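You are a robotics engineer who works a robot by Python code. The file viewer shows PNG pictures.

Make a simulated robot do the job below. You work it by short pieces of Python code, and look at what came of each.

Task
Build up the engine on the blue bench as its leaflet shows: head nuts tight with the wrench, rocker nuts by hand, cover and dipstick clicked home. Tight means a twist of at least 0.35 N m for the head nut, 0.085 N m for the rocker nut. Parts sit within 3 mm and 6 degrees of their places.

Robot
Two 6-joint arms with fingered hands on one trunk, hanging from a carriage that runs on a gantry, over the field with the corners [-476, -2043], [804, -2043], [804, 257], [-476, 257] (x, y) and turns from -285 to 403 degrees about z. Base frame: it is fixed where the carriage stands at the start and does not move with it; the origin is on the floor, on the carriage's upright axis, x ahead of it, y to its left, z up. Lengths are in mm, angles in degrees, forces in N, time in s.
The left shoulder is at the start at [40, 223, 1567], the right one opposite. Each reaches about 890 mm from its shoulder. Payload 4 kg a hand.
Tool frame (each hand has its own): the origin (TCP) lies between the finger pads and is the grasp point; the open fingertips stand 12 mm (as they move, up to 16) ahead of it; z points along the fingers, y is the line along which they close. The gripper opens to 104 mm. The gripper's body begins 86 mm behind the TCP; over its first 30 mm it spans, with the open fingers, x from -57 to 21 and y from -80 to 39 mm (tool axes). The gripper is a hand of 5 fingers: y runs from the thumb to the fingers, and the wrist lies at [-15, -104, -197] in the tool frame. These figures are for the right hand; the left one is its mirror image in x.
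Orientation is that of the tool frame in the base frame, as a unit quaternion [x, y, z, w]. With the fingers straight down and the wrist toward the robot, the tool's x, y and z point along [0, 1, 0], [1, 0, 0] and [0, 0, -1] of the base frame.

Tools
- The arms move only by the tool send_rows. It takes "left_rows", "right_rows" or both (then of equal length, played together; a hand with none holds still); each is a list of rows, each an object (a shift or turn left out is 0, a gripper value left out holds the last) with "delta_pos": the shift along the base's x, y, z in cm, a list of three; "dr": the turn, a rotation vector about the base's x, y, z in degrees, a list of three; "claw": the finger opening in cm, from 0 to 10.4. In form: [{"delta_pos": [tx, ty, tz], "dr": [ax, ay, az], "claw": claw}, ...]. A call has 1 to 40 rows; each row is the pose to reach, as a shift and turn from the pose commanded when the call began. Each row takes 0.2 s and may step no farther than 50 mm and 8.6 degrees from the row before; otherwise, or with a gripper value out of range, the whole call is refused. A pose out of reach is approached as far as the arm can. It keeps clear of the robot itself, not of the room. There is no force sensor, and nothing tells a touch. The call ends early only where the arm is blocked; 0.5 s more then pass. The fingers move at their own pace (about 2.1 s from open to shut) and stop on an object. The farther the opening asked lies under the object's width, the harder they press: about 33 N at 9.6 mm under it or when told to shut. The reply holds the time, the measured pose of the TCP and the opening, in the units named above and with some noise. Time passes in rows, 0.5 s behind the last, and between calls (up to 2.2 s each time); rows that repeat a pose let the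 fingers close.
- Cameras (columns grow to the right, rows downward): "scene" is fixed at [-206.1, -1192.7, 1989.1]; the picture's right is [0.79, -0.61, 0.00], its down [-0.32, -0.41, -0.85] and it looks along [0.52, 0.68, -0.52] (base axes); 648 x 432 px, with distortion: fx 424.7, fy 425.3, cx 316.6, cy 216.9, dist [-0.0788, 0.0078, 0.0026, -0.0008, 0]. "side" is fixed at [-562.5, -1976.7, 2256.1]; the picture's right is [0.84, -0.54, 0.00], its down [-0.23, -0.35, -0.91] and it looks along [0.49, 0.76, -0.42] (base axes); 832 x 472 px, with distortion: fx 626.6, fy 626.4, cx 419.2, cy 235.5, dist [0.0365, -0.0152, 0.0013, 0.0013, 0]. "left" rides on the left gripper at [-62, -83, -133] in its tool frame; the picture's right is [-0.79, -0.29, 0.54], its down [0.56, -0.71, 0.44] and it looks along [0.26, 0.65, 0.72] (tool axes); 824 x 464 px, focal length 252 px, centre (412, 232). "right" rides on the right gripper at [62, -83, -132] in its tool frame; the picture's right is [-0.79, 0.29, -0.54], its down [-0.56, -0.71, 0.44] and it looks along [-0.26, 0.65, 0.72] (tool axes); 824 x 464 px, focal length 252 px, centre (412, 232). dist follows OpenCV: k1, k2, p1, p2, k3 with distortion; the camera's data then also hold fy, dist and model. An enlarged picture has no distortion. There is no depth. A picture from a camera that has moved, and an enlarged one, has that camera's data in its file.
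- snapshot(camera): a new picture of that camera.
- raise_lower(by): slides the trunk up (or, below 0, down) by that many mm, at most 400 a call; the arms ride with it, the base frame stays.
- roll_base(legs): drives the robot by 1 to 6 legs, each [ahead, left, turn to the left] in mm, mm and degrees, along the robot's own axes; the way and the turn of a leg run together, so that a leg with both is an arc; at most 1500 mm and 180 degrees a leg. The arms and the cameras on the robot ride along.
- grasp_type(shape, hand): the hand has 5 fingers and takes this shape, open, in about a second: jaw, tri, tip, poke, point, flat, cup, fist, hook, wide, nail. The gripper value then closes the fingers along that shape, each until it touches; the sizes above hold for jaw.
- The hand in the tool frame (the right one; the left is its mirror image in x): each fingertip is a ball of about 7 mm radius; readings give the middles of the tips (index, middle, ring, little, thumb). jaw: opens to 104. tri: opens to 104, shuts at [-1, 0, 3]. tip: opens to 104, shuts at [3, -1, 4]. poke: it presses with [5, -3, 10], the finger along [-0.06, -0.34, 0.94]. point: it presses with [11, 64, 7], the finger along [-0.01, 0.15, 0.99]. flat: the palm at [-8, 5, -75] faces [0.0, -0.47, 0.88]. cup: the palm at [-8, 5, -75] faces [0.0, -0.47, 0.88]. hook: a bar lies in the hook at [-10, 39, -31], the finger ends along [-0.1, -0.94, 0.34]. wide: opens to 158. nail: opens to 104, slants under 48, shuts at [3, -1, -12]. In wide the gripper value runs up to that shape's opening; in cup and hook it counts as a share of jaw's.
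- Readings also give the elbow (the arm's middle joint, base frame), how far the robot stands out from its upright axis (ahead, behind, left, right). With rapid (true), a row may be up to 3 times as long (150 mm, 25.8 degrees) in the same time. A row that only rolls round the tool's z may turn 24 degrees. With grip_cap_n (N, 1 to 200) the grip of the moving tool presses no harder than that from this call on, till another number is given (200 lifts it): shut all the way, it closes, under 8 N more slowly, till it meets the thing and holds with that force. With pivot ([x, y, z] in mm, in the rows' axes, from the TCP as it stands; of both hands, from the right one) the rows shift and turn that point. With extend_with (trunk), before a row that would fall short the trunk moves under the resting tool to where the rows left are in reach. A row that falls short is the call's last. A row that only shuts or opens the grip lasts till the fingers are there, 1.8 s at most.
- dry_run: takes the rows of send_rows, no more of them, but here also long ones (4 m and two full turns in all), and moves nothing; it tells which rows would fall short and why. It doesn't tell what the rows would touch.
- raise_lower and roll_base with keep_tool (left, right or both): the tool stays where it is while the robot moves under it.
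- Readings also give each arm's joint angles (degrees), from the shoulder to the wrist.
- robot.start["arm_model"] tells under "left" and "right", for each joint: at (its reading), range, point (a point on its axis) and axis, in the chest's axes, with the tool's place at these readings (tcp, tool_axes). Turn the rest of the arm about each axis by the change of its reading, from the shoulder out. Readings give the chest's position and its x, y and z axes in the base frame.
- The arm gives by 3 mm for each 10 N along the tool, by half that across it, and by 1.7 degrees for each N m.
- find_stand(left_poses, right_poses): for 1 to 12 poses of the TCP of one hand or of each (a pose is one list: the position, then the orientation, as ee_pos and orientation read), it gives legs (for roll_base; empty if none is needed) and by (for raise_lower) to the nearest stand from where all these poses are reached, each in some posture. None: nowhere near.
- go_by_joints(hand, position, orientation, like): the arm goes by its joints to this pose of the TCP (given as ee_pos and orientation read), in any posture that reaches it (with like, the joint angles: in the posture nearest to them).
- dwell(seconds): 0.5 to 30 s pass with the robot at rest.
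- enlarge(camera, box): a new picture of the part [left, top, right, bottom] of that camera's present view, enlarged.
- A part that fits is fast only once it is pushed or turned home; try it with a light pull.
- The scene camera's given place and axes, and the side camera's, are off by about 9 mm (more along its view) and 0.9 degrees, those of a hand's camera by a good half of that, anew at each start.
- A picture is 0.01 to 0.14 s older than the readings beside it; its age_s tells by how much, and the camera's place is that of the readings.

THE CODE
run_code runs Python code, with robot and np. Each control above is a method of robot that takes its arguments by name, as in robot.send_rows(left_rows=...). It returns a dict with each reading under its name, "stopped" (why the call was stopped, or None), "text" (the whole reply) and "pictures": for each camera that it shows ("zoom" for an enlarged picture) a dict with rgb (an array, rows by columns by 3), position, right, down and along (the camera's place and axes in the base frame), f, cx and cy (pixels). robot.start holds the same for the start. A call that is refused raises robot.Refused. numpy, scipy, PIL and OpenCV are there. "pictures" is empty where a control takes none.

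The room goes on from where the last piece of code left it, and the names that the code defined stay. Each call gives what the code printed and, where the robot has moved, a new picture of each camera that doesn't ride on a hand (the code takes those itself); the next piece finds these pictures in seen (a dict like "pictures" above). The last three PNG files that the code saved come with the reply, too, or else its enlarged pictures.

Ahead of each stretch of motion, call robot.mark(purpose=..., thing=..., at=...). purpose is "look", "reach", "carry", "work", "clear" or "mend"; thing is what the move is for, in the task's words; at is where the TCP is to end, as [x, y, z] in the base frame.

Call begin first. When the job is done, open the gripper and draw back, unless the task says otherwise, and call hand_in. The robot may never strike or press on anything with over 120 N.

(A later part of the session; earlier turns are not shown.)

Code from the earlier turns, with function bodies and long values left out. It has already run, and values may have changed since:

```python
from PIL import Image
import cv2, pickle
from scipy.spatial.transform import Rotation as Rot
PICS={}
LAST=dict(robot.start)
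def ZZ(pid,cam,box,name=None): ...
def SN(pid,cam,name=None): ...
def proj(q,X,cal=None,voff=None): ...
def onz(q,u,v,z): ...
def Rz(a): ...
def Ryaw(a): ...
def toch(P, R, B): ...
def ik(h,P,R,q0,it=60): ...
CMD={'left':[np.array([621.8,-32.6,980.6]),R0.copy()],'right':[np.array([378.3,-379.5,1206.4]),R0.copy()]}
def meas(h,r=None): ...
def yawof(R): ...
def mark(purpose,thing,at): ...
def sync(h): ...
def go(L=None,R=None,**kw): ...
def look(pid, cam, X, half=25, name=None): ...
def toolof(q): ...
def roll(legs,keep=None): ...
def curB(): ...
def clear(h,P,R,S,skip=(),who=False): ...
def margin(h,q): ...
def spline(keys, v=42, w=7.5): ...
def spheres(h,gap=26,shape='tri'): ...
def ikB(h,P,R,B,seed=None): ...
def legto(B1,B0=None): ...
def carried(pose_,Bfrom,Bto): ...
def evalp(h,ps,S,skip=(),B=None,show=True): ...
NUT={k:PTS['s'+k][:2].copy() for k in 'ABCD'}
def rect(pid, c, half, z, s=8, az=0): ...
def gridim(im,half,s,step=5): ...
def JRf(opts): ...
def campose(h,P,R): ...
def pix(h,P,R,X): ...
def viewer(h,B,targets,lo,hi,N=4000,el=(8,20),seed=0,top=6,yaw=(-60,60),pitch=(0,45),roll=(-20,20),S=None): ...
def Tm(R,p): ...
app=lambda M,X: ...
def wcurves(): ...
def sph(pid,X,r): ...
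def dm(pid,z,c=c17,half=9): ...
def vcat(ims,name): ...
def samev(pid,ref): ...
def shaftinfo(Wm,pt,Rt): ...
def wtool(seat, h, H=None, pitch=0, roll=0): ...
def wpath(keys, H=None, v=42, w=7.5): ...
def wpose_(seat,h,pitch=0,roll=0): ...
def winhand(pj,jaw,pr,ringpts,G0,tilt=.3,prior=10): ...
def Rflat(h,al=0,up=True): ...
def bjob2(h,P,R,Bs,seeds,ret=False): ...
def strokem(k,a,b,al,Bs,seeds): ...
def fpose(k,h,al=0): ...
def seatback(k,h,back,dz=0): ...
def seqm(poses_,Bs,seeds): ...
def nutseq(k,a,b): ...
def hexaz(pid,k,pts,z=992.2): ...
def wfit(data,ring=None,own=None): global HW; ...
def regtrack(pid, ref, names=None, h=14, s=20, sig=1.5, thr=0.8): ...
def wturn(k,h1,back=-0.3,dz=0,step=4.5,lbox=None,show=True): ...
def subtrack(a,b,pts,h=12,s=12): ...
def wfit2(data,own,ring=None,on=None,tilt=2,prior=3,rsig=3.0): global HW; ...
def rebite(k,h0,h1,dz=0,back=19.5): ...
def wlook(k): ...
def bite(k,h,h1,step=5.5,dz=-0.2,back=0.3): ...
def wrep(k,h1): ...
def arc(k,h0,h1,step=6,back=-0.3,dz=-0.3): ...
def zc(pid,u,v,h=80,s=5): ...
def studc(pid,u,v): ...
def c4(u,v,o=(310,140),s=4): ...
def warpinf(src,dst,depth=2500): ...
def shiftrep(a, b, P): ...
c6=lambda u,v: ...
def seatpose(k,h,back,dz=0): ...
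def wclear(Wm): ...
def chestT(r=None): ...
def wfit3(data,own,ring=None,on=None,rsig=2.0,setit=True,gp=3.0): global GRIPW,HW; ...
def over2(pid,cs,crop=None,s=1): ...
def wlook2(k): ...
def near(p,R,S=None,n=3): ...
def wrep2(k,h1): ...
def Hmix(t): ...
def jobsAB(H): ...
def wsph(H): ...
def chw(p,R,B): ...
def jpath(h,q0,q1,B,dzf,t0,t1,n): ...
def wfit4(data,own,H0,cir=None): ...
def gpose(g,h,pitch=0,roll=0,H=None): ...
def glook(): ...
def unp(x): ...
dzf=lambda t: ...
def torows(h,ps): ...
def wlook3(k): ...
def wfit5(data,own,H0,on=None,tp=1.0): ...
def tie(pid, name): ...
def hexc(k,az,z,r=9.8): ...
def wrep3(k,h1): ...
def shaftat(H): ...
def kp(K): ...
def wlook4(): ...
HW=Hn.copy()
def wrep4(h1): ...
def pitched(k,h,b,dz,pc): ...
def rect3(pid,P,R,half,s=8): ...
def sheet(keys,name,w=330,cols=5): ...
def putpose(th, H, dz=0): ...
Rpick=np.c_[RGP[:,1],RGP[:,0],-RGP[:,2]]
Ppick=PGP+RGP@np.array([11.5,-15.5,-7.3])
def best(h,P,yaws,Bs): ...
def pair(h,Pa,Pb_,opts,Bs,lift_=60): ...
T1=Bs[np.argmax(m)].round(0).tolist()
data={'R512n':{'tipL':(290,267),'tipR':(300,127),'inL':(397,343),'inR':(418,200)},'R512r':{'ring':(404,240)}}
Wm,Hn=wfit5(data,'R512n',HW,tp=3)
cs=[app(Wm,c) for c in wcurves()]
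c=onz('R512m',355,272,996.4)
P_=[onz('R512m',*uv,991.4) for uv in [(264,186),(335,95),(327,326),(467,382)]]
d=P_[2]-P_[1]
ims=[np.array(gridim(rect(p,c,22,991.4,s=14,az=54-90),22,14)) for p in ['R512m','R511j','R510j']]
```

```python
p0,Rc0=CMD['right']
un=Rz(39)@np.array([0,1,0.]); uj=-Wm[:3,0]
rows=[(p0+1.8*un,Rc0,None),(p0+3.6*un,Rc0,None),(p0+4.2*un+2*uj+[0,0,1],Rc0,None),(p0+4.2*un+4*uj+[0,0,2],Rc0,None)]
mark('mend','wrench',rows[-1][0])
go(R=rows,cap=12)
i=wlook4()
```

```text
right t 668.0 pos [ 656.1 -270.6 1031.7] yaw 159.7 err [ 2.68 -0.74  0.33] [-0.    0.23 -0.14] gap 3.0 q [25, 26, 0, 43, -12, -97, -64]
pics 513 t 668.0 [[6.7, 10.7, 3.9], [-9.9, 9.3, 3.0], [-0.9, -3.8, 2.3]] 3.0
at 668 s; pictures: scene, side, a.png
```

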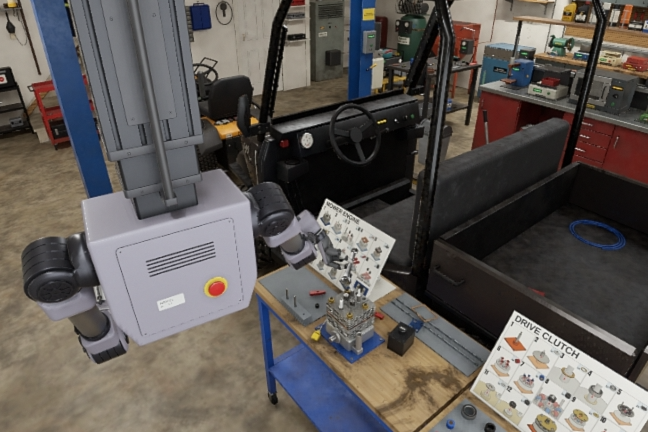

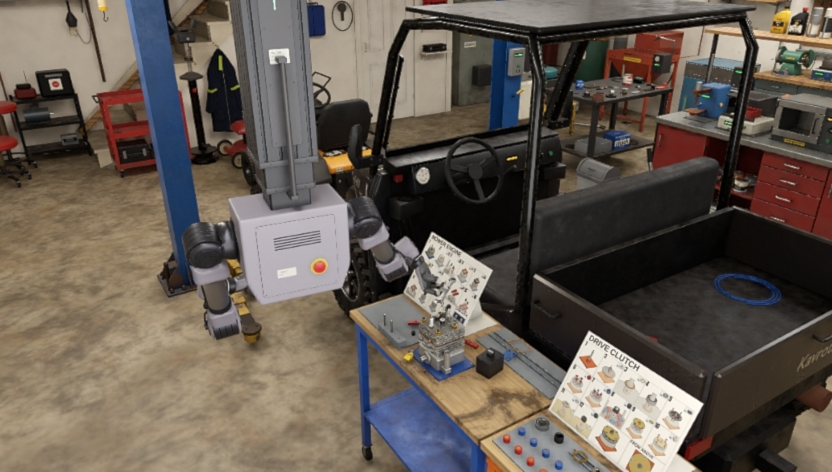

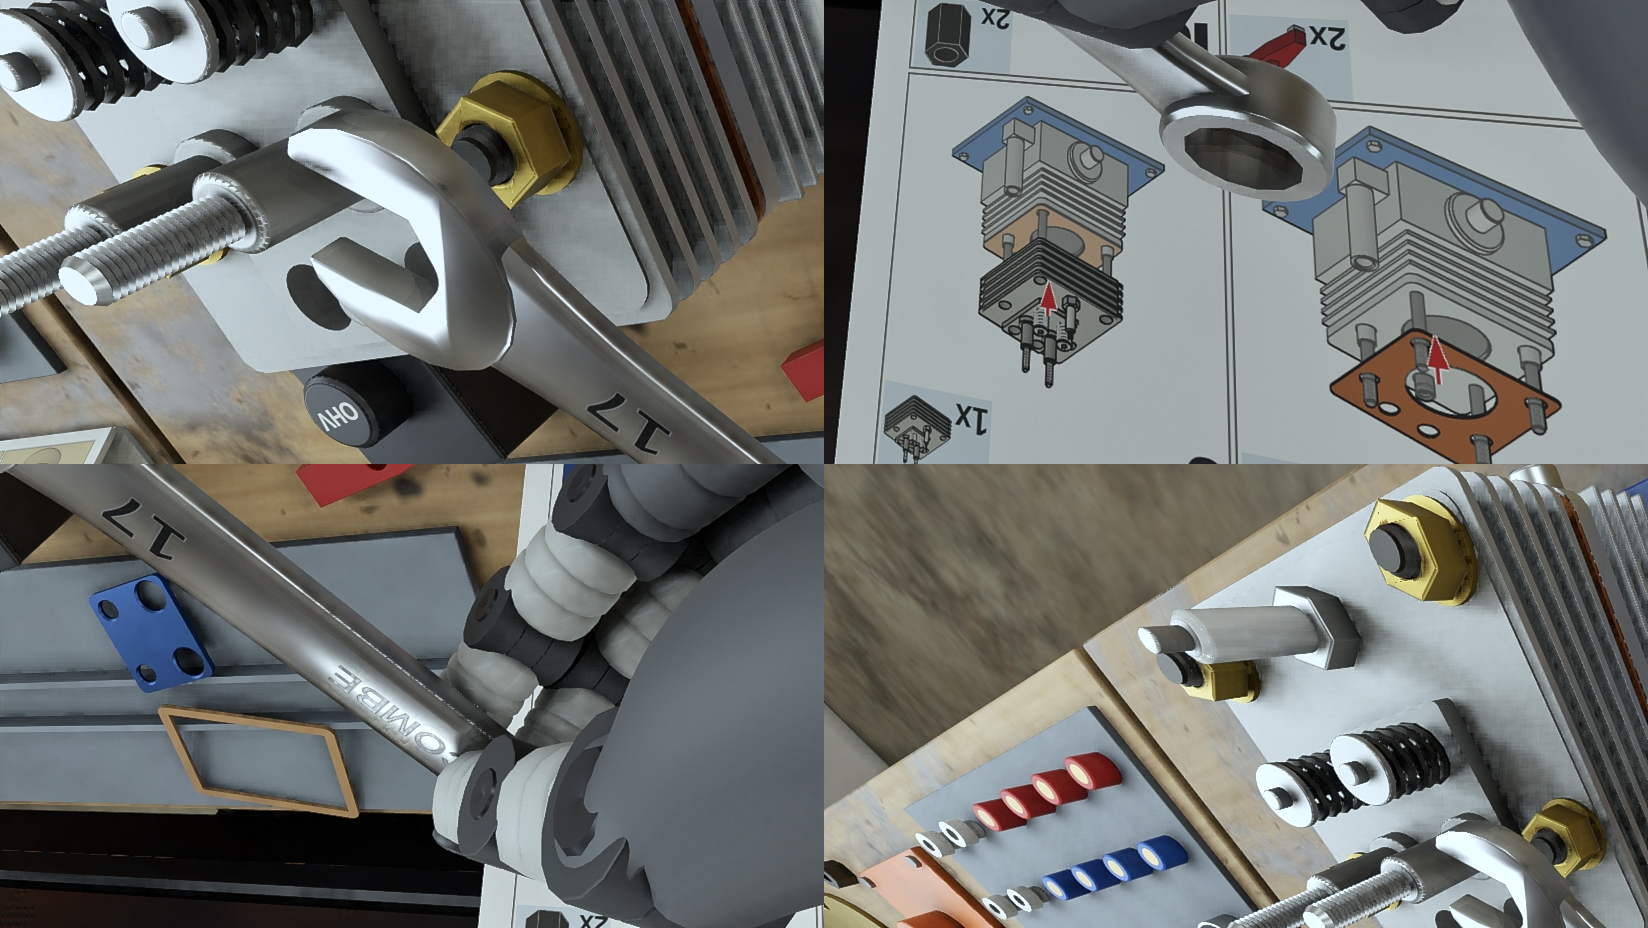

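```python
data={'R513j':{'tipL':(311,262),'tipR':(289,153),'inL':(421,313),'inR':(412,222),'tipLb':(344,237)},'R513r':{'ring':(414,152)}}
Wm,Hn=wfit5(data,'R513j',HW,tp=2)
look('D513','side',[620,-300,1020],half=60); look('S513','scene',[620,-300,1020],half=60)
cs=[app(Wm,c) for c in wcurves()]
vcat([np.hstack([over2('R513j',cs),over2('R513r',cs)]),np.hstack([cv2.resize(over2('D513',cs),(824,464)),cv2.resize(over2('S513',cs),(824,464))])],'a.png')
shaftat(Hn); print(Hn.round(3))
print(hexaz('R513j','B',[(436,135),(467,98),(513,113),(530,160),(505,198)],z=991.4))
```

```text
seat [ 576.5 -338.8 1025.3] h 37.9 roll -6.9 pitch 0.2 res [ 0.2 -1.7 -1.2  1.5  1.9 -1.   1.1 -0.1 -0.2  0.7 -0.9  0.2 -0.1]
tips in shaft frame [[-9.2, -2.3, -5.5], [-25.9, -2.6, -5.7], [-18.3, -3.0, 8.2]] turn in hand [-6.9  5.2  4.1]
shaft axis in tool [0.99 0.1  0.04] normal [ 0.1  -0.99 -0.04] shaft at the pinch [-1.5   4.27  5.63] from seat 106.4
[[  0.95  -0.29   0.1  104.28]
 [  0.08  -0.07  -0.99  14.7 ]
 [  0.29   0.95  -0.04  10.13]
 [  0.     0.     0.     1.  ]]
B az 58.9 top 988.39 dxy [ 0.64 -1.12] rms 8.4
58.891318808452866
at 668 s; pictures: a.png
```

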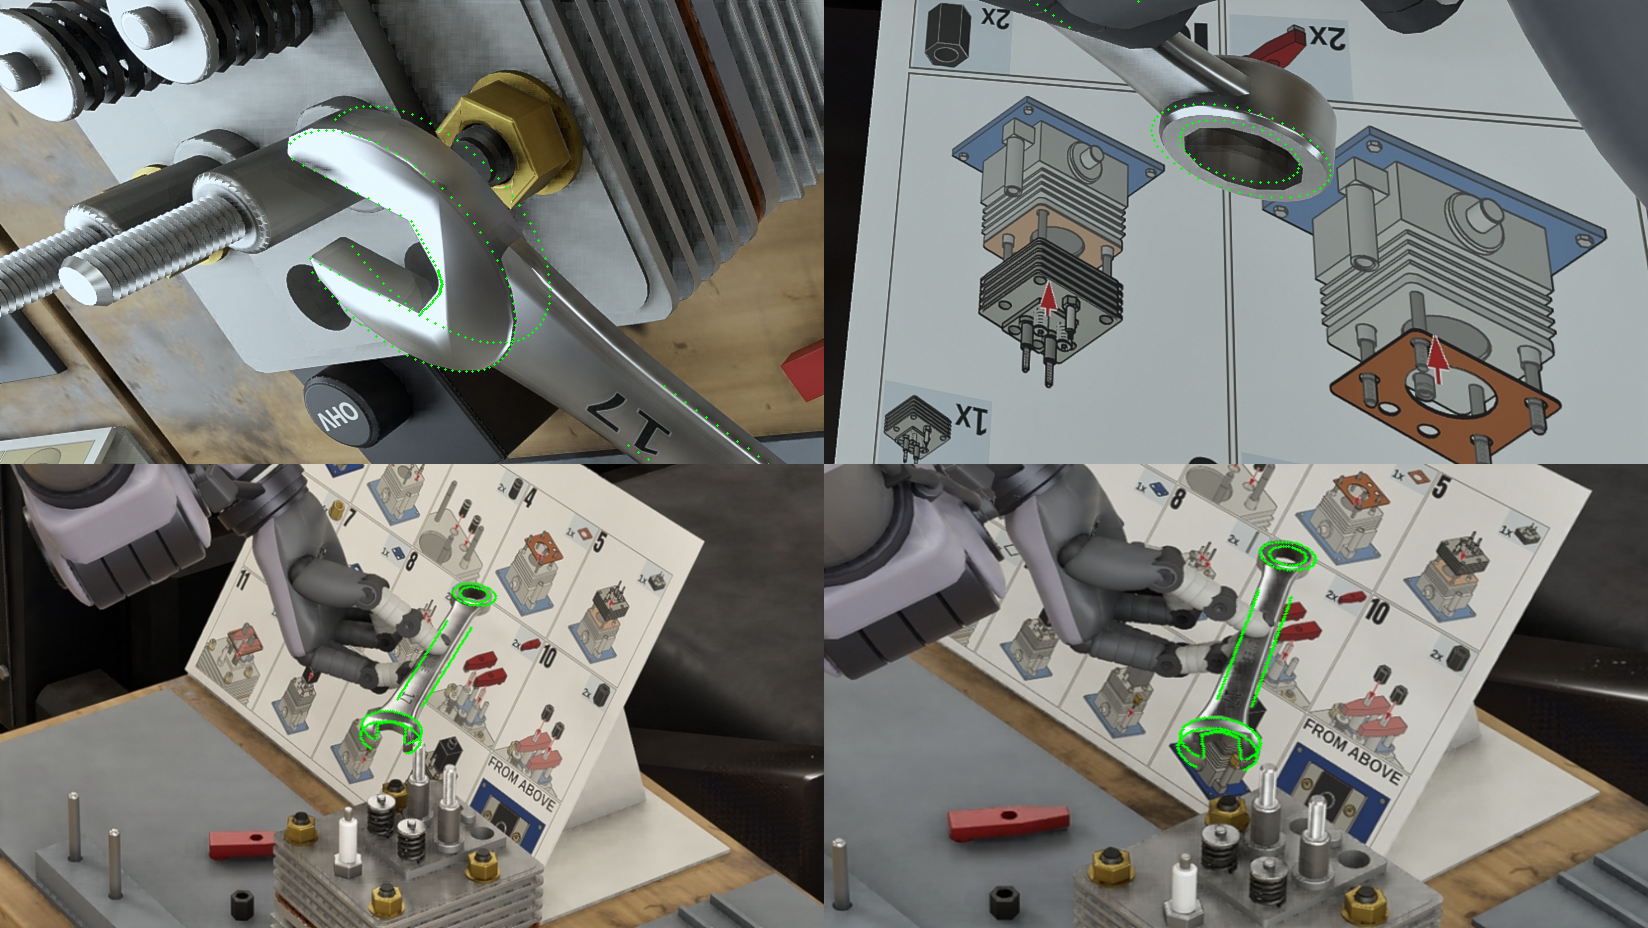

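```python
HWn=Hn.copy()
print(T1)
Pb=putpose(-55,HWn); print(Pb[0],yawof(Pb[1]),Pb[1][:,2],Pb[3])
print(ikB('right',Pb[0],Pb[1],T1))
B0=curB(); print(B0)
Sw=np.r_[spheres('right',2),wsph(HWn)]
Rc=toch(Pb[0],Pb[1],T1)[1]
for pc,a in [((380,-430,-405),60),((380,-400,-405),45),((400,-400,-420),30),((400,-380,-420),15),((400,-380,-420),0)]:
    q,e=ik('right',np.array(pc,float),Rz(a)@Rc,[-7,46,0,118,37,-94,58]); print(pc,a,q.round(0),round(e,2),round(margin('right',q),1))
print(LAST['right_joint angles'])
print(Ppick,Rpick)
```

```text
[286.0, -98.0, 2.0, 1516.0]
[ 551.6  -714.16  844.91] -92.82173112621086 [ 0.12  0.53 -0.84] -2.5370442543374807
(np.float64(21.0), array([ -8.,  41.,   0.,  53.,  48., -50.,  72.]))
[np.float64(-24.3), np.float64(-484.4), np.float64(81.7783333814185), np.float64(1515.3)]
(380, -430, -405) 60 [ -4.  48.   0. 114.  48. -96.  56.] 0.0 15.4
(380, -400, -405) 45 [  -4.   43.    0.  118.   42. -101.   72.] 0.0 10.5
(400, -400, -420) 30 [  -1.   36.    0.  114.   35. -103.   82.] 0.0 8.1
(400, -380, -420) 15 [  -1.   31.    0.  117.   28. -108.   96.] 0.0 3.4
(400, -380, -420) 0 [  -2.   29.    0.  118.   25. -110.  110.] 0.0 1.0
[24.7, 26.5, 0.0, 43.4, -11.6, -97.3, -63.8]
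[ 755.74 -527.67  823.72] [[ 0.96  0.21  0.17]
 [ 0.21 -0.98 -0.03]
 [ 0.16  0.06 -0.99]]
at 668 s; pictures: none, as the robot has not moved
```

```python
q0=np.array(LAST['right_joint angles']); pc=np.array([380,-430,-410.]); 
q1,e=ik('right',pc,Rz(60)@Rc,[-7,46,0,118,37,-94,58]); print(q1.round(0),margin('right',q1))
sync('right')
path=jpath('right',q0,q1,B0,lambda t:np.array([0,0,0.]),0,1,10)
o=evalp('right',[(p,R,None) for p,R in path],Sw)
```

```text
[ -4.  47.   0. 113.  47. -95.  55.] 15.528971287233261
[ 653. -267. 1030.] 105 m 14 step 12 (np.float64(6.6), 'sB') [ 22.  29.   0.  50.  -6. -97. -52.]
[ 649. -259. 1029.] 83 m 14 step 12 (np.float64(18.6), 'engine') [ 19.  31.   0.  57.   0. -97. -40.]
[ 641. -248. 1031.] 73 m 14 step 12 (np.float64(48.1), 'engine') [ 16.  33.   0.  64.   6. -97. -28.]
[ 629. -234. 1035.] 67 m 14 step 12 (np.float64(82.0), 'engine') [ 13.  35.   0.  71.  12. -97. -16.]
[ 612. -218. 1042.] 63 m 15 step 12 (np.float64(89.6), 'P2') [ 11.  37.   0.  78.  18. -96.  -4.]
[ 591. -203. 1051.] 59 m 15 step 12 (np.float64(93.6), 'P2') [  8.  39.   0.  85.  24. -96.   7.]
[ 564. -189. 1062.] 56 m 15 step 12 (np.float64(109.0), 'P1') [  5.  41.   0.  92.  30. -96.  19.]
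[ 533. -178. 1075.] 52 m 15 step 12 (np.float64(130.7), 'P1') [  2.  43.   0.  99.  36. -96.  31.]
[ 496. -171. 1090.] 50 m 15 step 12 (np.float64(137.1), 'engine') [ -1.  45.   0. 106.  42. -96.  43.]
[ 456. -170. 1105.] 47 m 16 step 12 (np.float64(138.2), 'nA') [ -4.  47.   0. 113.  47. -95.  55.]
min margin 13.9 max step 12 min clear 6.6
at 668 s; pictures: none, as the robot has not moved
```

```python
pth=jpath('right',q0,q1,B0,lambda t:np.array([0,0,28*min(1,t/.12)*(1-t)**.7]),0,1,10)
keys=[tuple(CMD['right'])]+[(CMD['right'][0]+[1,3,14],CMD['right'][1])]+pth
rowsR=spline(keys,v=36,w=7.0); print(len(rowsR))
o=evalp('right',rowsR,Sw)
# left hand aside
qL=np.array(LAST['left_joint angles']); 
for pcL,yl in [((330,320,-420),0),((340,300,-430),-20),((360,300,-440),-40),((360,280,-440),-60)]:
    print(pcL,yl,ikB('left',*chw(np.array(pcL,float),Ryaw(yl),B0),B0))
print(toch(*meas('left'),B0), yawof(toch(*meas('left'),B0)[1]))
```

```text
16
[ 657. -268. 1049.] 141 m 10 step 6 (np.float64(23.6), 'rs1') [  23.   28.    0.   49.   -9. -101.  -61.]
[ 654. -267. 1051.] 114 m 10 step 6 (np.float64(21.2), 'sB') [  21.   29.    0.   54.   -6. -101.  -55.]
[ 652. -266. 1052.] 97 m 9 step 6 (np.float64(22.6), 'sB') [  19.   31.    0.   58.   -2. -102.  -49.]
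[ 650. -261. 1053.] 86 m 9 step 6 (np.float64(28.7), 'engine') [  18.   32.    0.   62.    1. -102.  -43.]
[ 647. -256. 1053.] 79 m 10 step 7 (np.float64(36.5), 'engine') [  17.   33.    0.   65.    4. -101.  -36.]
[ 642. -249. 1053.] 74 m 10 step 7 (np.float64(49.6), 'engine') [  16.   34.    0.   68.    7. -101.  -29.]
[ 636. -242. 1053.] 71 m 11 step 7 (np.float64(66.8), 'engine') [  14.   35.    0.   71.   11. -100.  -22.]
[ 628. -233. 1055.] 67 m 11 step 7 (np.float64(86.4), 'engine') [  13.   36.    0.   75.   14. -100.  -15.]
[ 618. -224. 1057.] 64 m 12 step 7 (np.float64(105.5), 'leaflet') [ 11.  38.   0.  79.  18. -99.  -8.]
[ 606. -213. 1061.] 62 m 12 step 8 (np.float64(104.1), 'P2') [  9.  39.   0.  83.  22. -99.   0.]
[ 591. -203. 1066.] 59 m 13 step 8 (np.float64(107.8), 'P2') [  8.  40.   0.  87.  25. -98.   8.]
[ 572. -192. 1072.] 57 m 13 step 9 (np.float64(118.1), 'P1') [  6.  42.   0.  92.  30. -98.  17.]
[ 549. -183. 1079.] 54 m 14 step 9 (np.float64(129.1), 'P1') [  4.  43.   0.  97.  34. -97.  26.]
[ 522. -175. 1088.] 52 m 14 step 10 (np.float64(139.2), 'sB') [  1.  45.   0. 102.  39. -97.  36.]
[ 489. -171. 1097.] 49 m 15 step 10 (np.float64(141.2), 'engine') [ -1.  46.   0. 108.  43. -96.  46.]
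[ 456. -170. 1105.] 47 m 16 step 9 (np.float64(138.2), 'nA') [ -4.  47.   0. 113.  47. -95.  55.]
min margin 9.3 max step 10 min clear 21.2
(330, 320, -420) 0 (np.float64(2.4), array([-28.,  23.,   0., 138.,  10., -71.,  18.]))
(340, 300, -430) -20 (np.float64(4.6), array([-26.,  28.,   0., 135.,  26., -68.,   0.]))
(360, 300, -440) -40 (np.float64(10.9), array([-20.,  35.,   0., 129.,  46., -68., -19.]))
(360, 280, -440) -60 (np.float64(13.9), array([-13.,  34.,   0., 126.,  58., -78., -39.]))
(array([ 501.87,   -5.69, -447.2 ]), array([[ 0.98,  0.17,  0.09],
       [ 0.19, -0.74, -0.65],
       [-0.04,  0.65, -0.75]])) -76.92003887277579
at 668 s; pictures: none, as the robot has not moved
```

```python
sync('left')
pl,Rl=meas('left'); RlT=Rz(17)@Rl
pT=chw(np.array([385,295,-435.]),np.eye(3),B0)[0]
rowsL=spline([(pl,Rl),(pT,RlT)],v=22,w=3); print(len(rowsL))
o=evalp('left',rowsL,spheres('left',22),show=False)
leg=legto(T1,B0); print(leg)
def arcB(B0,leg,t):
    th=leg[2]*t; k=np.sinc(np.radians(th)/2/np.pi); d=Rz(B0[2]+th/2)@np.array([leg[0],leg[1],0])*t*k
    return [B0[0]+d[0],B0[1]+d[1],B0[2]+th,B0[3]]
for t in np.linspace(0,1,9):
    Bt=arcB(B0,leg,t); pr=carried(rowsR[-1][:2],B0,Bt); pl_=carried(rowsL[-1][:2],B0,Bt)
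    print(np.round(Bt,0),pr[0].round(0),clear('right',*pr,Sw,who=True),pl_[0].round(0),clear('left',*pl_,spheres('left',22),who=True))
```

```text
15
min margin 12.7 max step 6 min clear 428.8
[530.8509088020829, 87.35351883265076, -79.7783333814185]
[ -24. -484.   82. 1515.] [ 456. -170. 1105.] (np.float64(138.2), 'nA') [-261.  -61. 1080.] (np.float64(692.0), 'bench')
[ -20. -417.   72. 1515.] [ 507. -191. 1105.] (np.float64(116.3), 'rs1') [-180.   40. 1080.] (np.float64(617.9), 'bench')
[  -4. -352.   62. 1515.] [ 555. -220. 1105.] (np.float64(85.0), 'rs1') [ -82.  126. 1080.] (np.float64(532.2), 'bench')
[  23. -291.   52. 1515.] [ 596. -257. 1105.] (np.float64(65.4), 'rs1') [  29.  194. 1080.] (np.float64(447.4), 'bench')
[  61. -235.   42. 1515.] [ 631. -301. 1105.] (np.float64(66.4), 'rs1') [ 150.  242. 1080.] (np.float64(372.9), 'bench')
[ 107. -186.   32. 1515.] [ 657. -350. 1105.] (np.float64(77.2), 'rs2') [ 278.  268. 1080.] (np.float64(318.5), 'bench')
[ 161. -147.   22. 1515.] [ 674. -403. 1105.] (np.float64(93.0), 'leaflet') [ 408.  271. 1080.] (np.float64(291.3), 'bench')
[ 222. -117.   12. 1515.] [ 682. -459. 1105.] (np.float64(81.1), 'leaflet') [ 537.  252. 1080.] (np.float64(281.0), 'bench')
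[ 286.  -98.    2. 1515.] [ 681. -514. 1105.] (np.float64(115.0), 'leaflet') [ 660.  210. 1080.] (np.float64(169.2), 'leaflet')
at 668 s; pictures: none, as the robot has not moved
```

```python
mark('carry','wrench',Pb[0])
go(L=rowsL,R=rowsR,cap=12)
i=wlook4()
```

```text
left t 671.7 pos [-259.9  -58.4 1080.2] yaw 21.3 err [ 1.31  2.77 -0.1 ] [ 0.12  0.04 -0.41] gap 22.3 q [-14, 50, 0, 98, 130, -56, -91]
right t 671.7 pos [ 453.8 -169.8 1106.1] yaw 46.9 err [-1.82 -0.    0.8 ] [-0.38 -0.07  0.16] gap 4.2 q [-3, 47, 0, 113, 47, -96, 55]
pics 514 t 671.7 [[6.7, 10.7, 3.9], [-9.9, 9.3, 3.0], [0.3, -4.3, 2.1]] 4.2
at 672 s; pictures: scene, side, a.png
```

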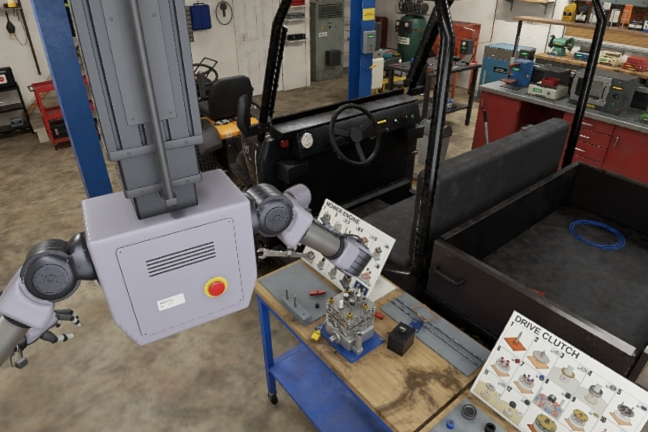

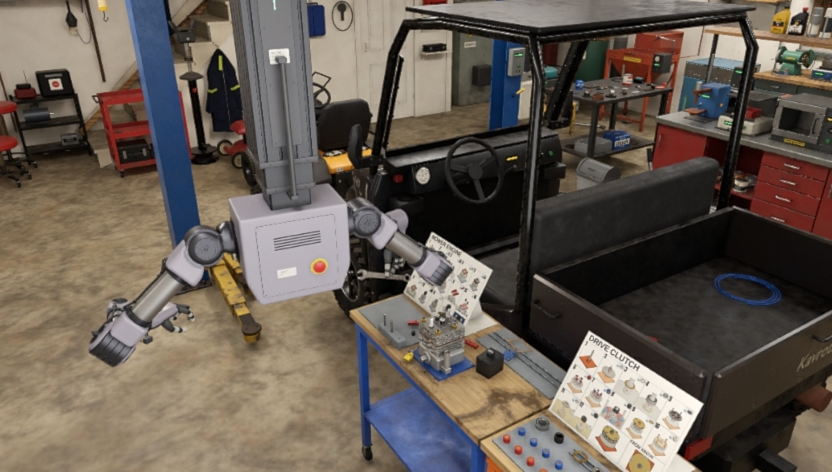

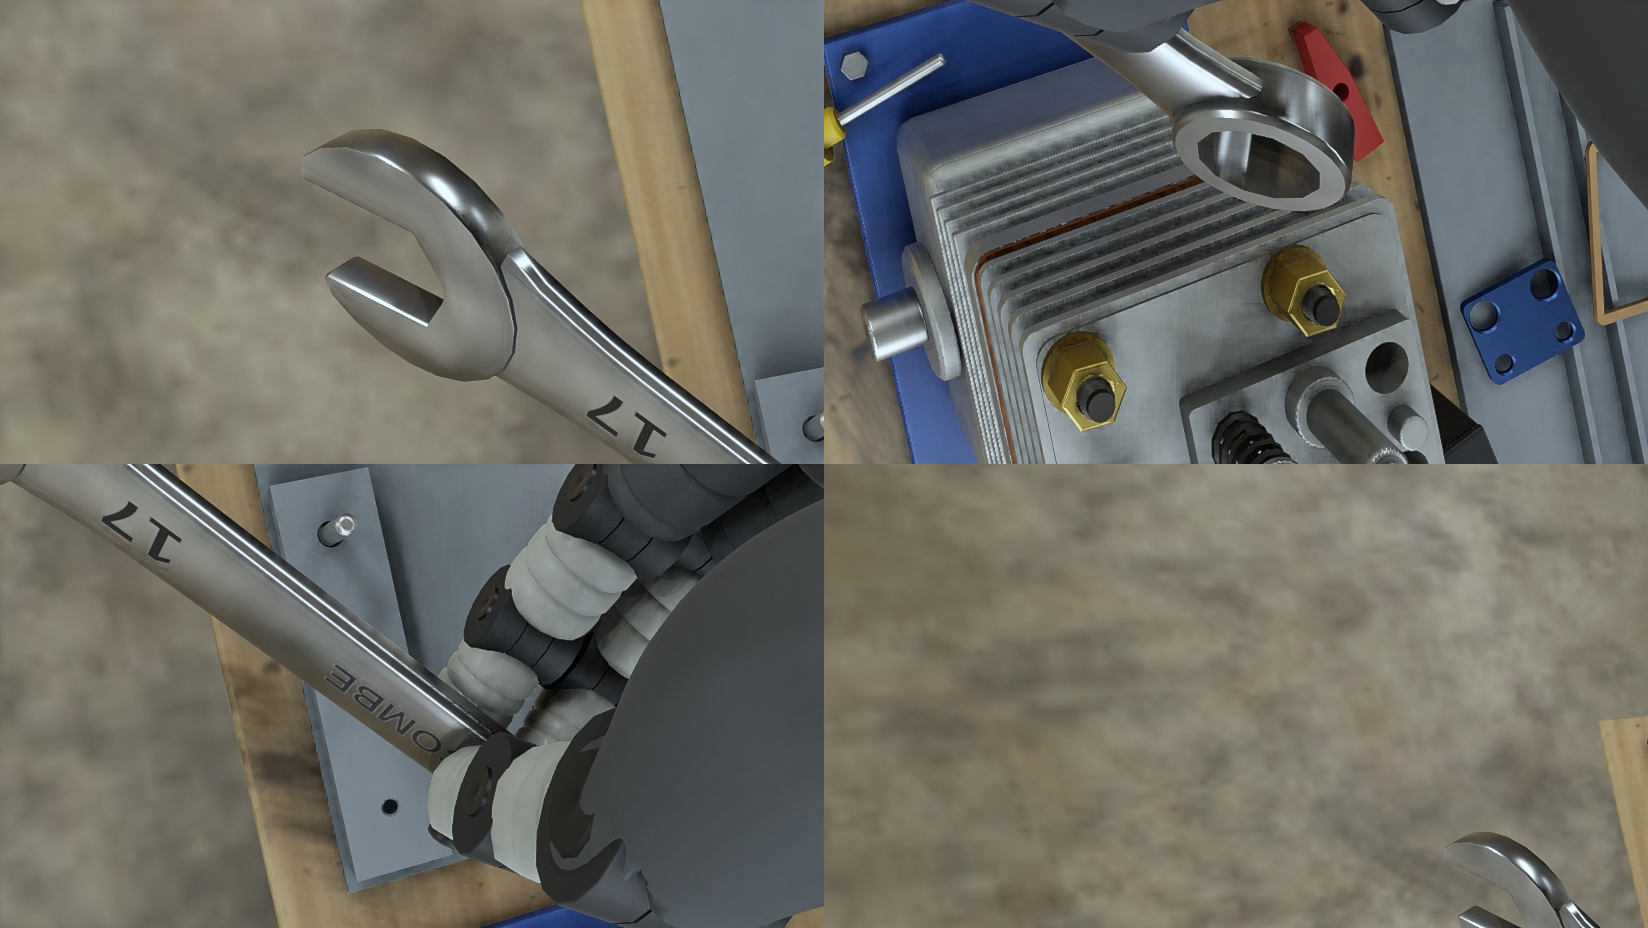

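```python
print(LAST['right_elbow'],LAST['left_elbow'],LAST['stands out'])
r=roll([legto(T1)]); print(r['stopped'])
i=wlook4(); SN('R%d'%i,'right','b.png')
```

```text
[455.2, -495.2, 1280.1] [-499.9, -400.6, 1291.7] [450.0, 94.0, 560.0, 551.0]
left t 675.7 pos [ 663.8  219.6 1081.1] yaw -57.6 err [ 2.39  1.   -0.1 ] [ 0.01 -0.14 -0.01] gap 22.3 q [-15, 50, 0, 98, 130, -55, -91]
right t 675.7 pos [ 686.4 -502.6 1106.4] yaw -32.5 err [-0.61  3.36  0.2 ] [-0.13  0.4   0.11] gap 3.4 q [-3, 47, 0, 113, 47, -96, 55]
chest [ 289.1  -92.4 1516.2] 2.42
None
pics 515 t 675.7 [[6.7, 10.7, 3.9], [-9.9, 9.3, 3.0], [0.3, -4.3, 2.1]] 3.4
at 676 s; pictures: scene, side, a.png, b.png
```

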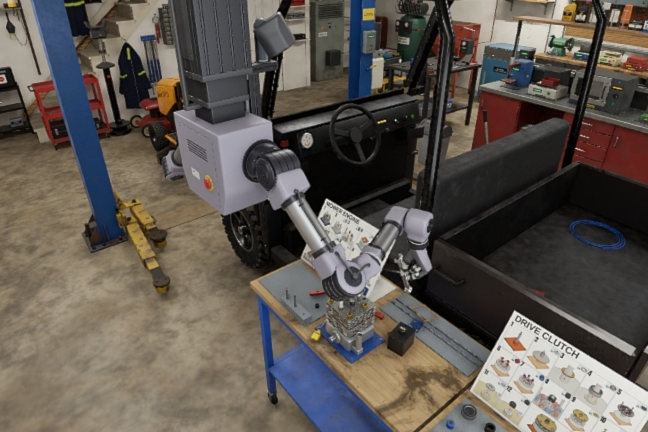

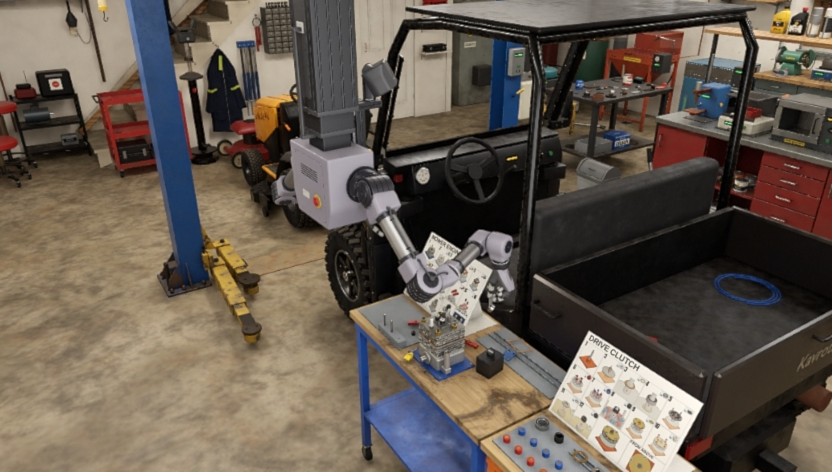

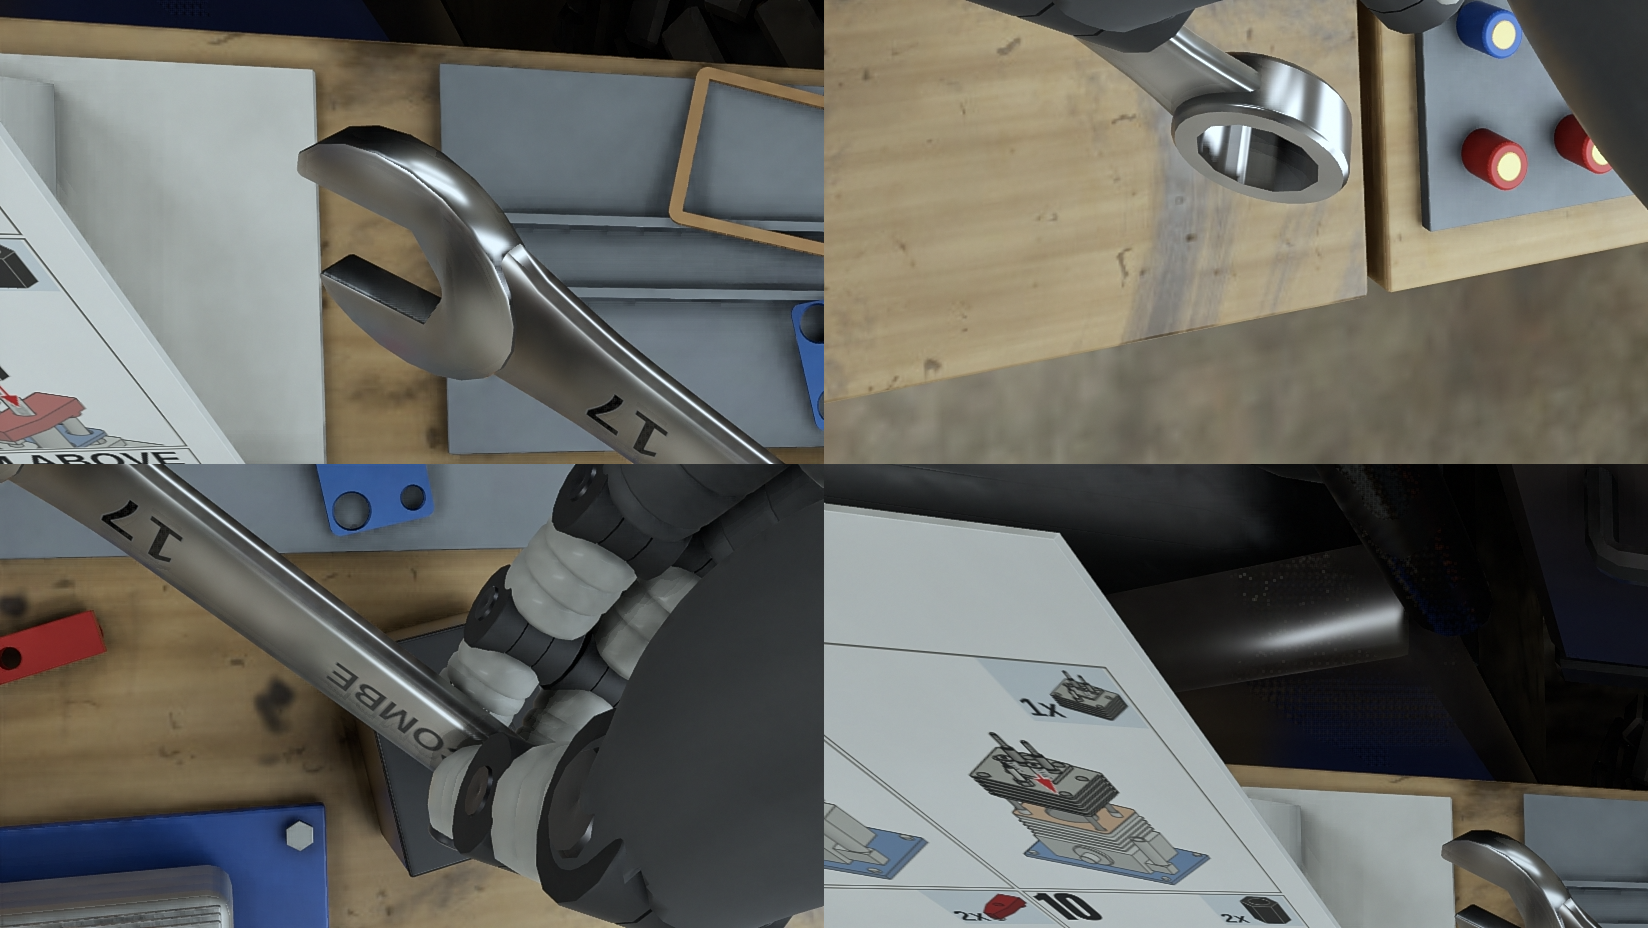

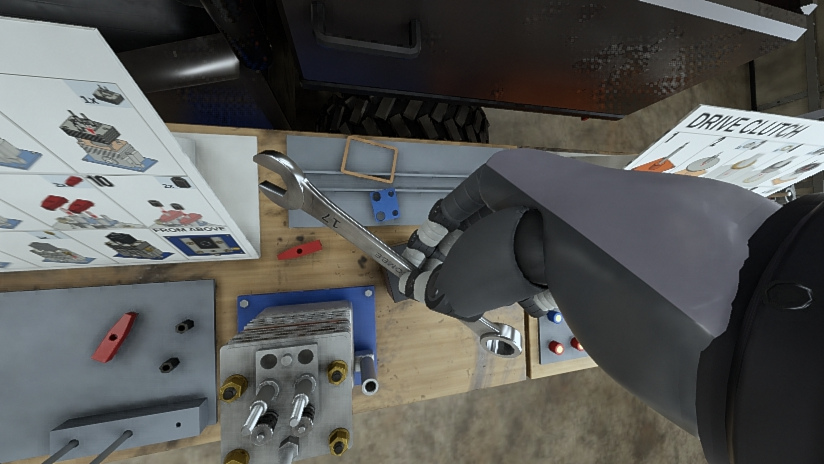

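```python
sync('right'); sync('left')
ZZ('R515g','right',[310,128,460,232]); ZZ('R515k','right',[230,205,380,300]); ZZ('R515e','right',[195,335,395,464]); ZZ('R515K','right',[70,295,220,385])
vcat([np.hstack([cv2.resize(PICS[k]['rgb'],(824,int(824*PICS[k]['rgb'].shape[0]/PICS[k]['rgb'].shape[1]))) [:464] if PICS[k]['rgb'].shape[1]>=824 else cv2.copyMakeBorder(PICS[k]['rgb'],0,0,0,824-PICS[k]['rgb'].shape[1],0) for k in ks]) for ks in (('R515g','R515k'),('R515e','R515K'))],'a.png')
print([PICS[k]['rgb'].shape for k in ('R515g','R515k','R515e','R515K')])
data={'R515j':{'tipL':(321,274),'tipR':(299,169),'inL':(425,324),'inR':(412,231),'tipLb':(352,254)},'R515r':{'ring':(433,157)}}
Wm,Hn=wfit5(data,'R515j',HWn,tp=2); shaftat(Hn)
cs=[app(Wm,c) for c in wcurves()]
Image.fromarray(np.hstack([over2('R515j',cs),over2('R515r',cs)])).save('b.png')
```

```text
[(464, 824, 3), (464, 824, 3), (464, 824, 3), (464, 824, 3)]
seat [ 752.3 -420.3 1092.1] h -128.2 roll -53.9 pitch -3.5 res [ 0.2 -1.5  0.5 -0.   1.4 -0.7 -0.1  0.5 -0.4  1.9 -1.8  0.   0. ]
tips in shaft frame [[-9.7, -1.9, -5.6], [-26.3, -1.3, -6.2], [-18.0, -2.2, 8.6]] turn in hand [-5.8  6.6  7. ]
shaft axis in tool [0.99 0.12 0.09] normal [ 0.12 -0.99 -0.05] shaft at the pinch [-1.5   4.01  4.71] from seat 106.9
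at 676 s; pictures: a.png, b.png
```

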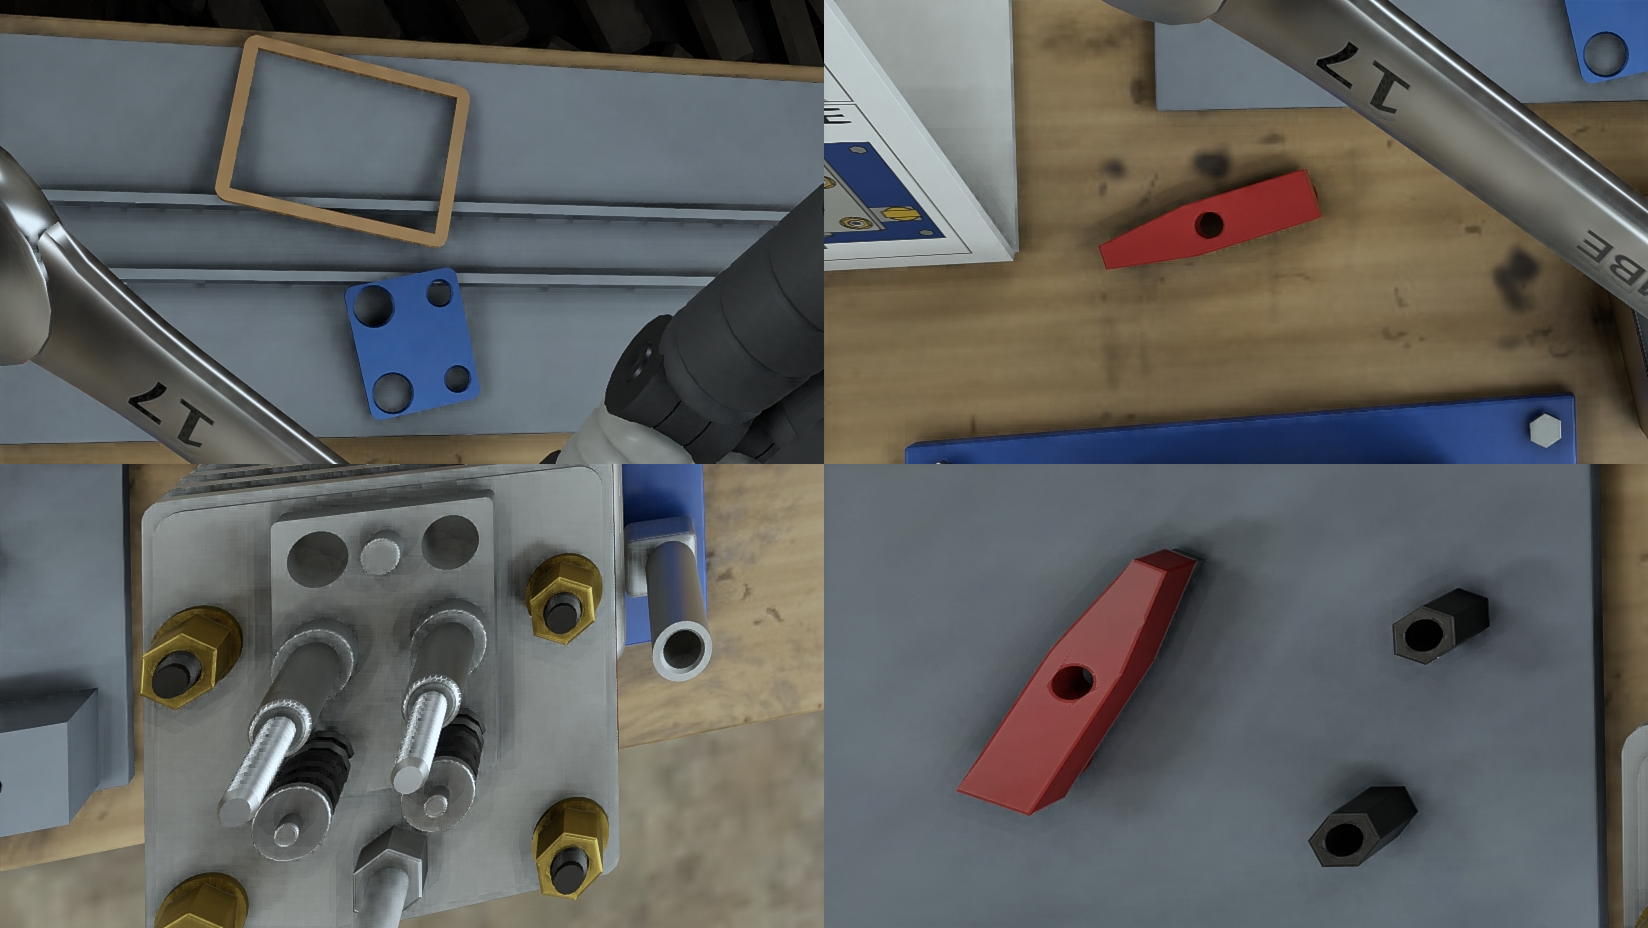

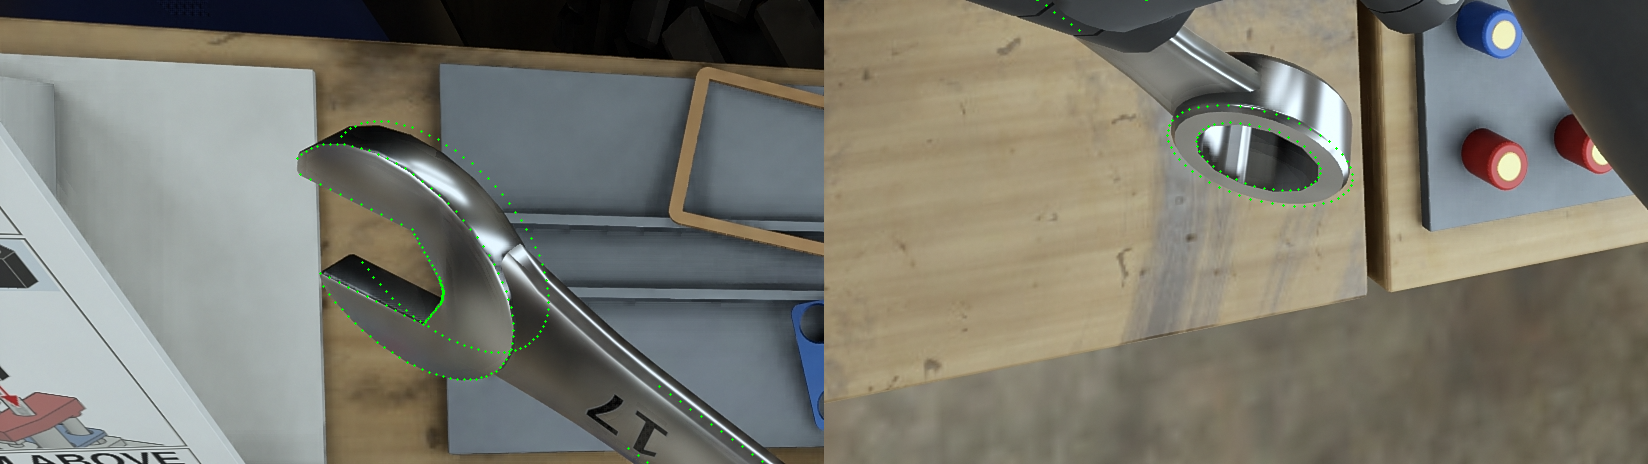

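```python
HWn=Hn.copy(); Sw=np.r_[spheres('right',2),wsph(HWn)]
for th in(-45,-50,-55):
    Pb=putpose(th,HWn,dz=1); 
    print(th,Pb[0].round(1),round(yawof(Pb[1])),Pb[1][:,2].round(2),round(Pb[3],1),ikB('right',Pb[0],Pb[1],curB()),[ (g,round((Pb[0]+spheres('right',g)[:,:3]@Pb[1].T)[:,2].__sub__(spheres('right',g)[:,3]).min(),1)) for g in (3,16,24)])
Pb=putpose(-50,HWn,dz=1)
keys=[tuple(CMD['right']),(np.array([640,-610,1010.]),Rot.from_rotvec(Rot.from_matrix(Pb[1]@CMD['right'][1].T).as_rotvec()*.55).as_matrix()@CMD['right'][1]),(Pb[0]+[8,8,70],Pb[1]),(Pb[0]+[0,0,28],Pb[1])]
rowsR=spline(keys,v=36,w=7)+[(Pb[0]+[0,0,14],Pb[1],None)]
o=evalp('right',rowsR,Sw)
```

```text
-45 [ 550.3 -717.1  843.4] -90 [ 0.2   0.64 -0.74] -1.7 (np.float64(19.1), array([  1.,  43.,   0.,  34.,  69., -49.,  48.])) [(3, np.float64(825.2)), (16, np.float64(820.9)), (24, np.float64(818.3))]
-50 [ 550.5 -715.4  844.3] -91 [ 0.19  0.58 -0.79] -2.1 (np.float64(19.8), array([ -8.,  42.,   0.,  48.,  60., -46.,  63.])) [(3, np.float64(826.5)), (16, np.float64(822.7)), (24, np.float64(820.3))]
-55 [ 550.8 -713.7  845. ] -91 [ 0.18  0.51 -0.84] -2.5 (np.float64(20.4), array([-12.,  41.,   0.,  56.,  49., -44.,  74.])) [(3, np.float64(827.7)), (16, np.float64(824.4)), (24, np.float64(822.3))]
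[ 681. -524. 1088.] -39 m 14 step 7 (np.float64(119.5), 'leaflet') [ -7.  50.   0. 111.  49. -90.  60.]
[ 673. -545. 1069.] -45 m 12 step 7 (np.float64(121.9), 'engine') [-12.  54.   0. 108.  51. -82.  66.]
[ 663. -567. 1050.] -51 m 10 step 7 (np.float64(120.8), 'engine') [-16.  57.   0. 105.  53. -76.  71.]
[ 652. -588. 1031.] -58 m 9 step 6 (np.float64(100.6), 'cover') [-20.  58.   0. 102.  54. -70.  75.]
[ 641. -609. 1011.] -64 m 9 step 5 (np.float64(78.6), 'cover') [-22.  59.   0.  98.  55. -64.  79.]
[ 625. -632.  991.] -70 m 8 step 5 (np.float64(65.7), 'cover') [-25.  59.   0.  94.  56. -59.  82.]
[ 606. -655.  974.] -75 m 8 step 5 (np.float64(70.6), 'cover') [-28.  60.   0.  90.  59. -54.  83.]
[ 587. -677.  956.] -80 m 9 step 5 (np.float64(85.2), 'cover') [-29.  59.   0.  85.  61. -51.  84.]
[ 569. -697.  935.] -86 m 10 step 6 (np.float64(81.5), 'bench') [-28.  56.   0.  79.  62. -48.  84.]
[ 556. -710.  906.] -91 m 13 step 8 (np.float64(52.9), 'bench') [-24.  52.   0.  71.  62. -47.  81.]
[ 551. -715.  872.] -91 m 17 step 11 (np.float64(19.5), 'bench') [-16.  46.   0.  60.  61. -47.  72.]
[ 551. -715.  858.] -91 m 18 step 5 (np.float64(5.5), 'bench') [-12.  44.   0.  55.  60. -47.  68.]
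min margin 8.2 max step 11 min clear 5.5
at 676 s; pictures: none, as the robot has not moved
```

```python
Pb=putpose(-54,HWn,dz=1)
keys=[tuple(CMD['right']),(np.array([645,-600,1000.]),Rot.from_rotvec(Rot.from_matrix(Pb[1]@CMD['right'][1].T).as_rotvec()*.55).as_matrix()@CMD['right'][1]),(Pb[0]+[10,10,70],Pb[1]),(Pb[0]+[0,0,26],Pb[1])]
rowsR=spline(keys,v=36,w=7)+[(Pb[0]+[0,0,10],Pb[1],None)]
o=evalp('right',rowsR,Sw,show=False)
go(R=rowsR,cap=12)
i=wlook4(); look('D%d'%i,'side',[560,-720,840],half=60); look('S%d'%i,'scene',[560,-720,840],half=60)
cs=[app(Tm(*toolof('R%dj'%i)[::-1])@HWn,c) for c in wcurves()]
vcat([np.hstack([over2('R%dj'%i,cs),over2('R%dr'%i,cs)]),np.hstack([cv2.resize(over2('D%d'%i,cs),(824,464)),cv2.resize(over2('S%d'%i,cs),(824,464))])],'a.png')
```

```text
min margin 10.5 max step 10 min clear 2.1
right t 679.2 pos [ 552.9 -714.   856. ] yaw -91.0 err [2.13 0.03 1.11] [-0.3   0.05  0.39] gap 4.0 q [-14, 43, 0, 58, 52, -46, 74]
pics 516 t 679.2 [[6.7, 10.7, 3.9], [-9.9, 9.3, 3.0], [0.3, -4.3, 2.1]] 4.0
at 679 s; pictures: scene, side, a.png
```

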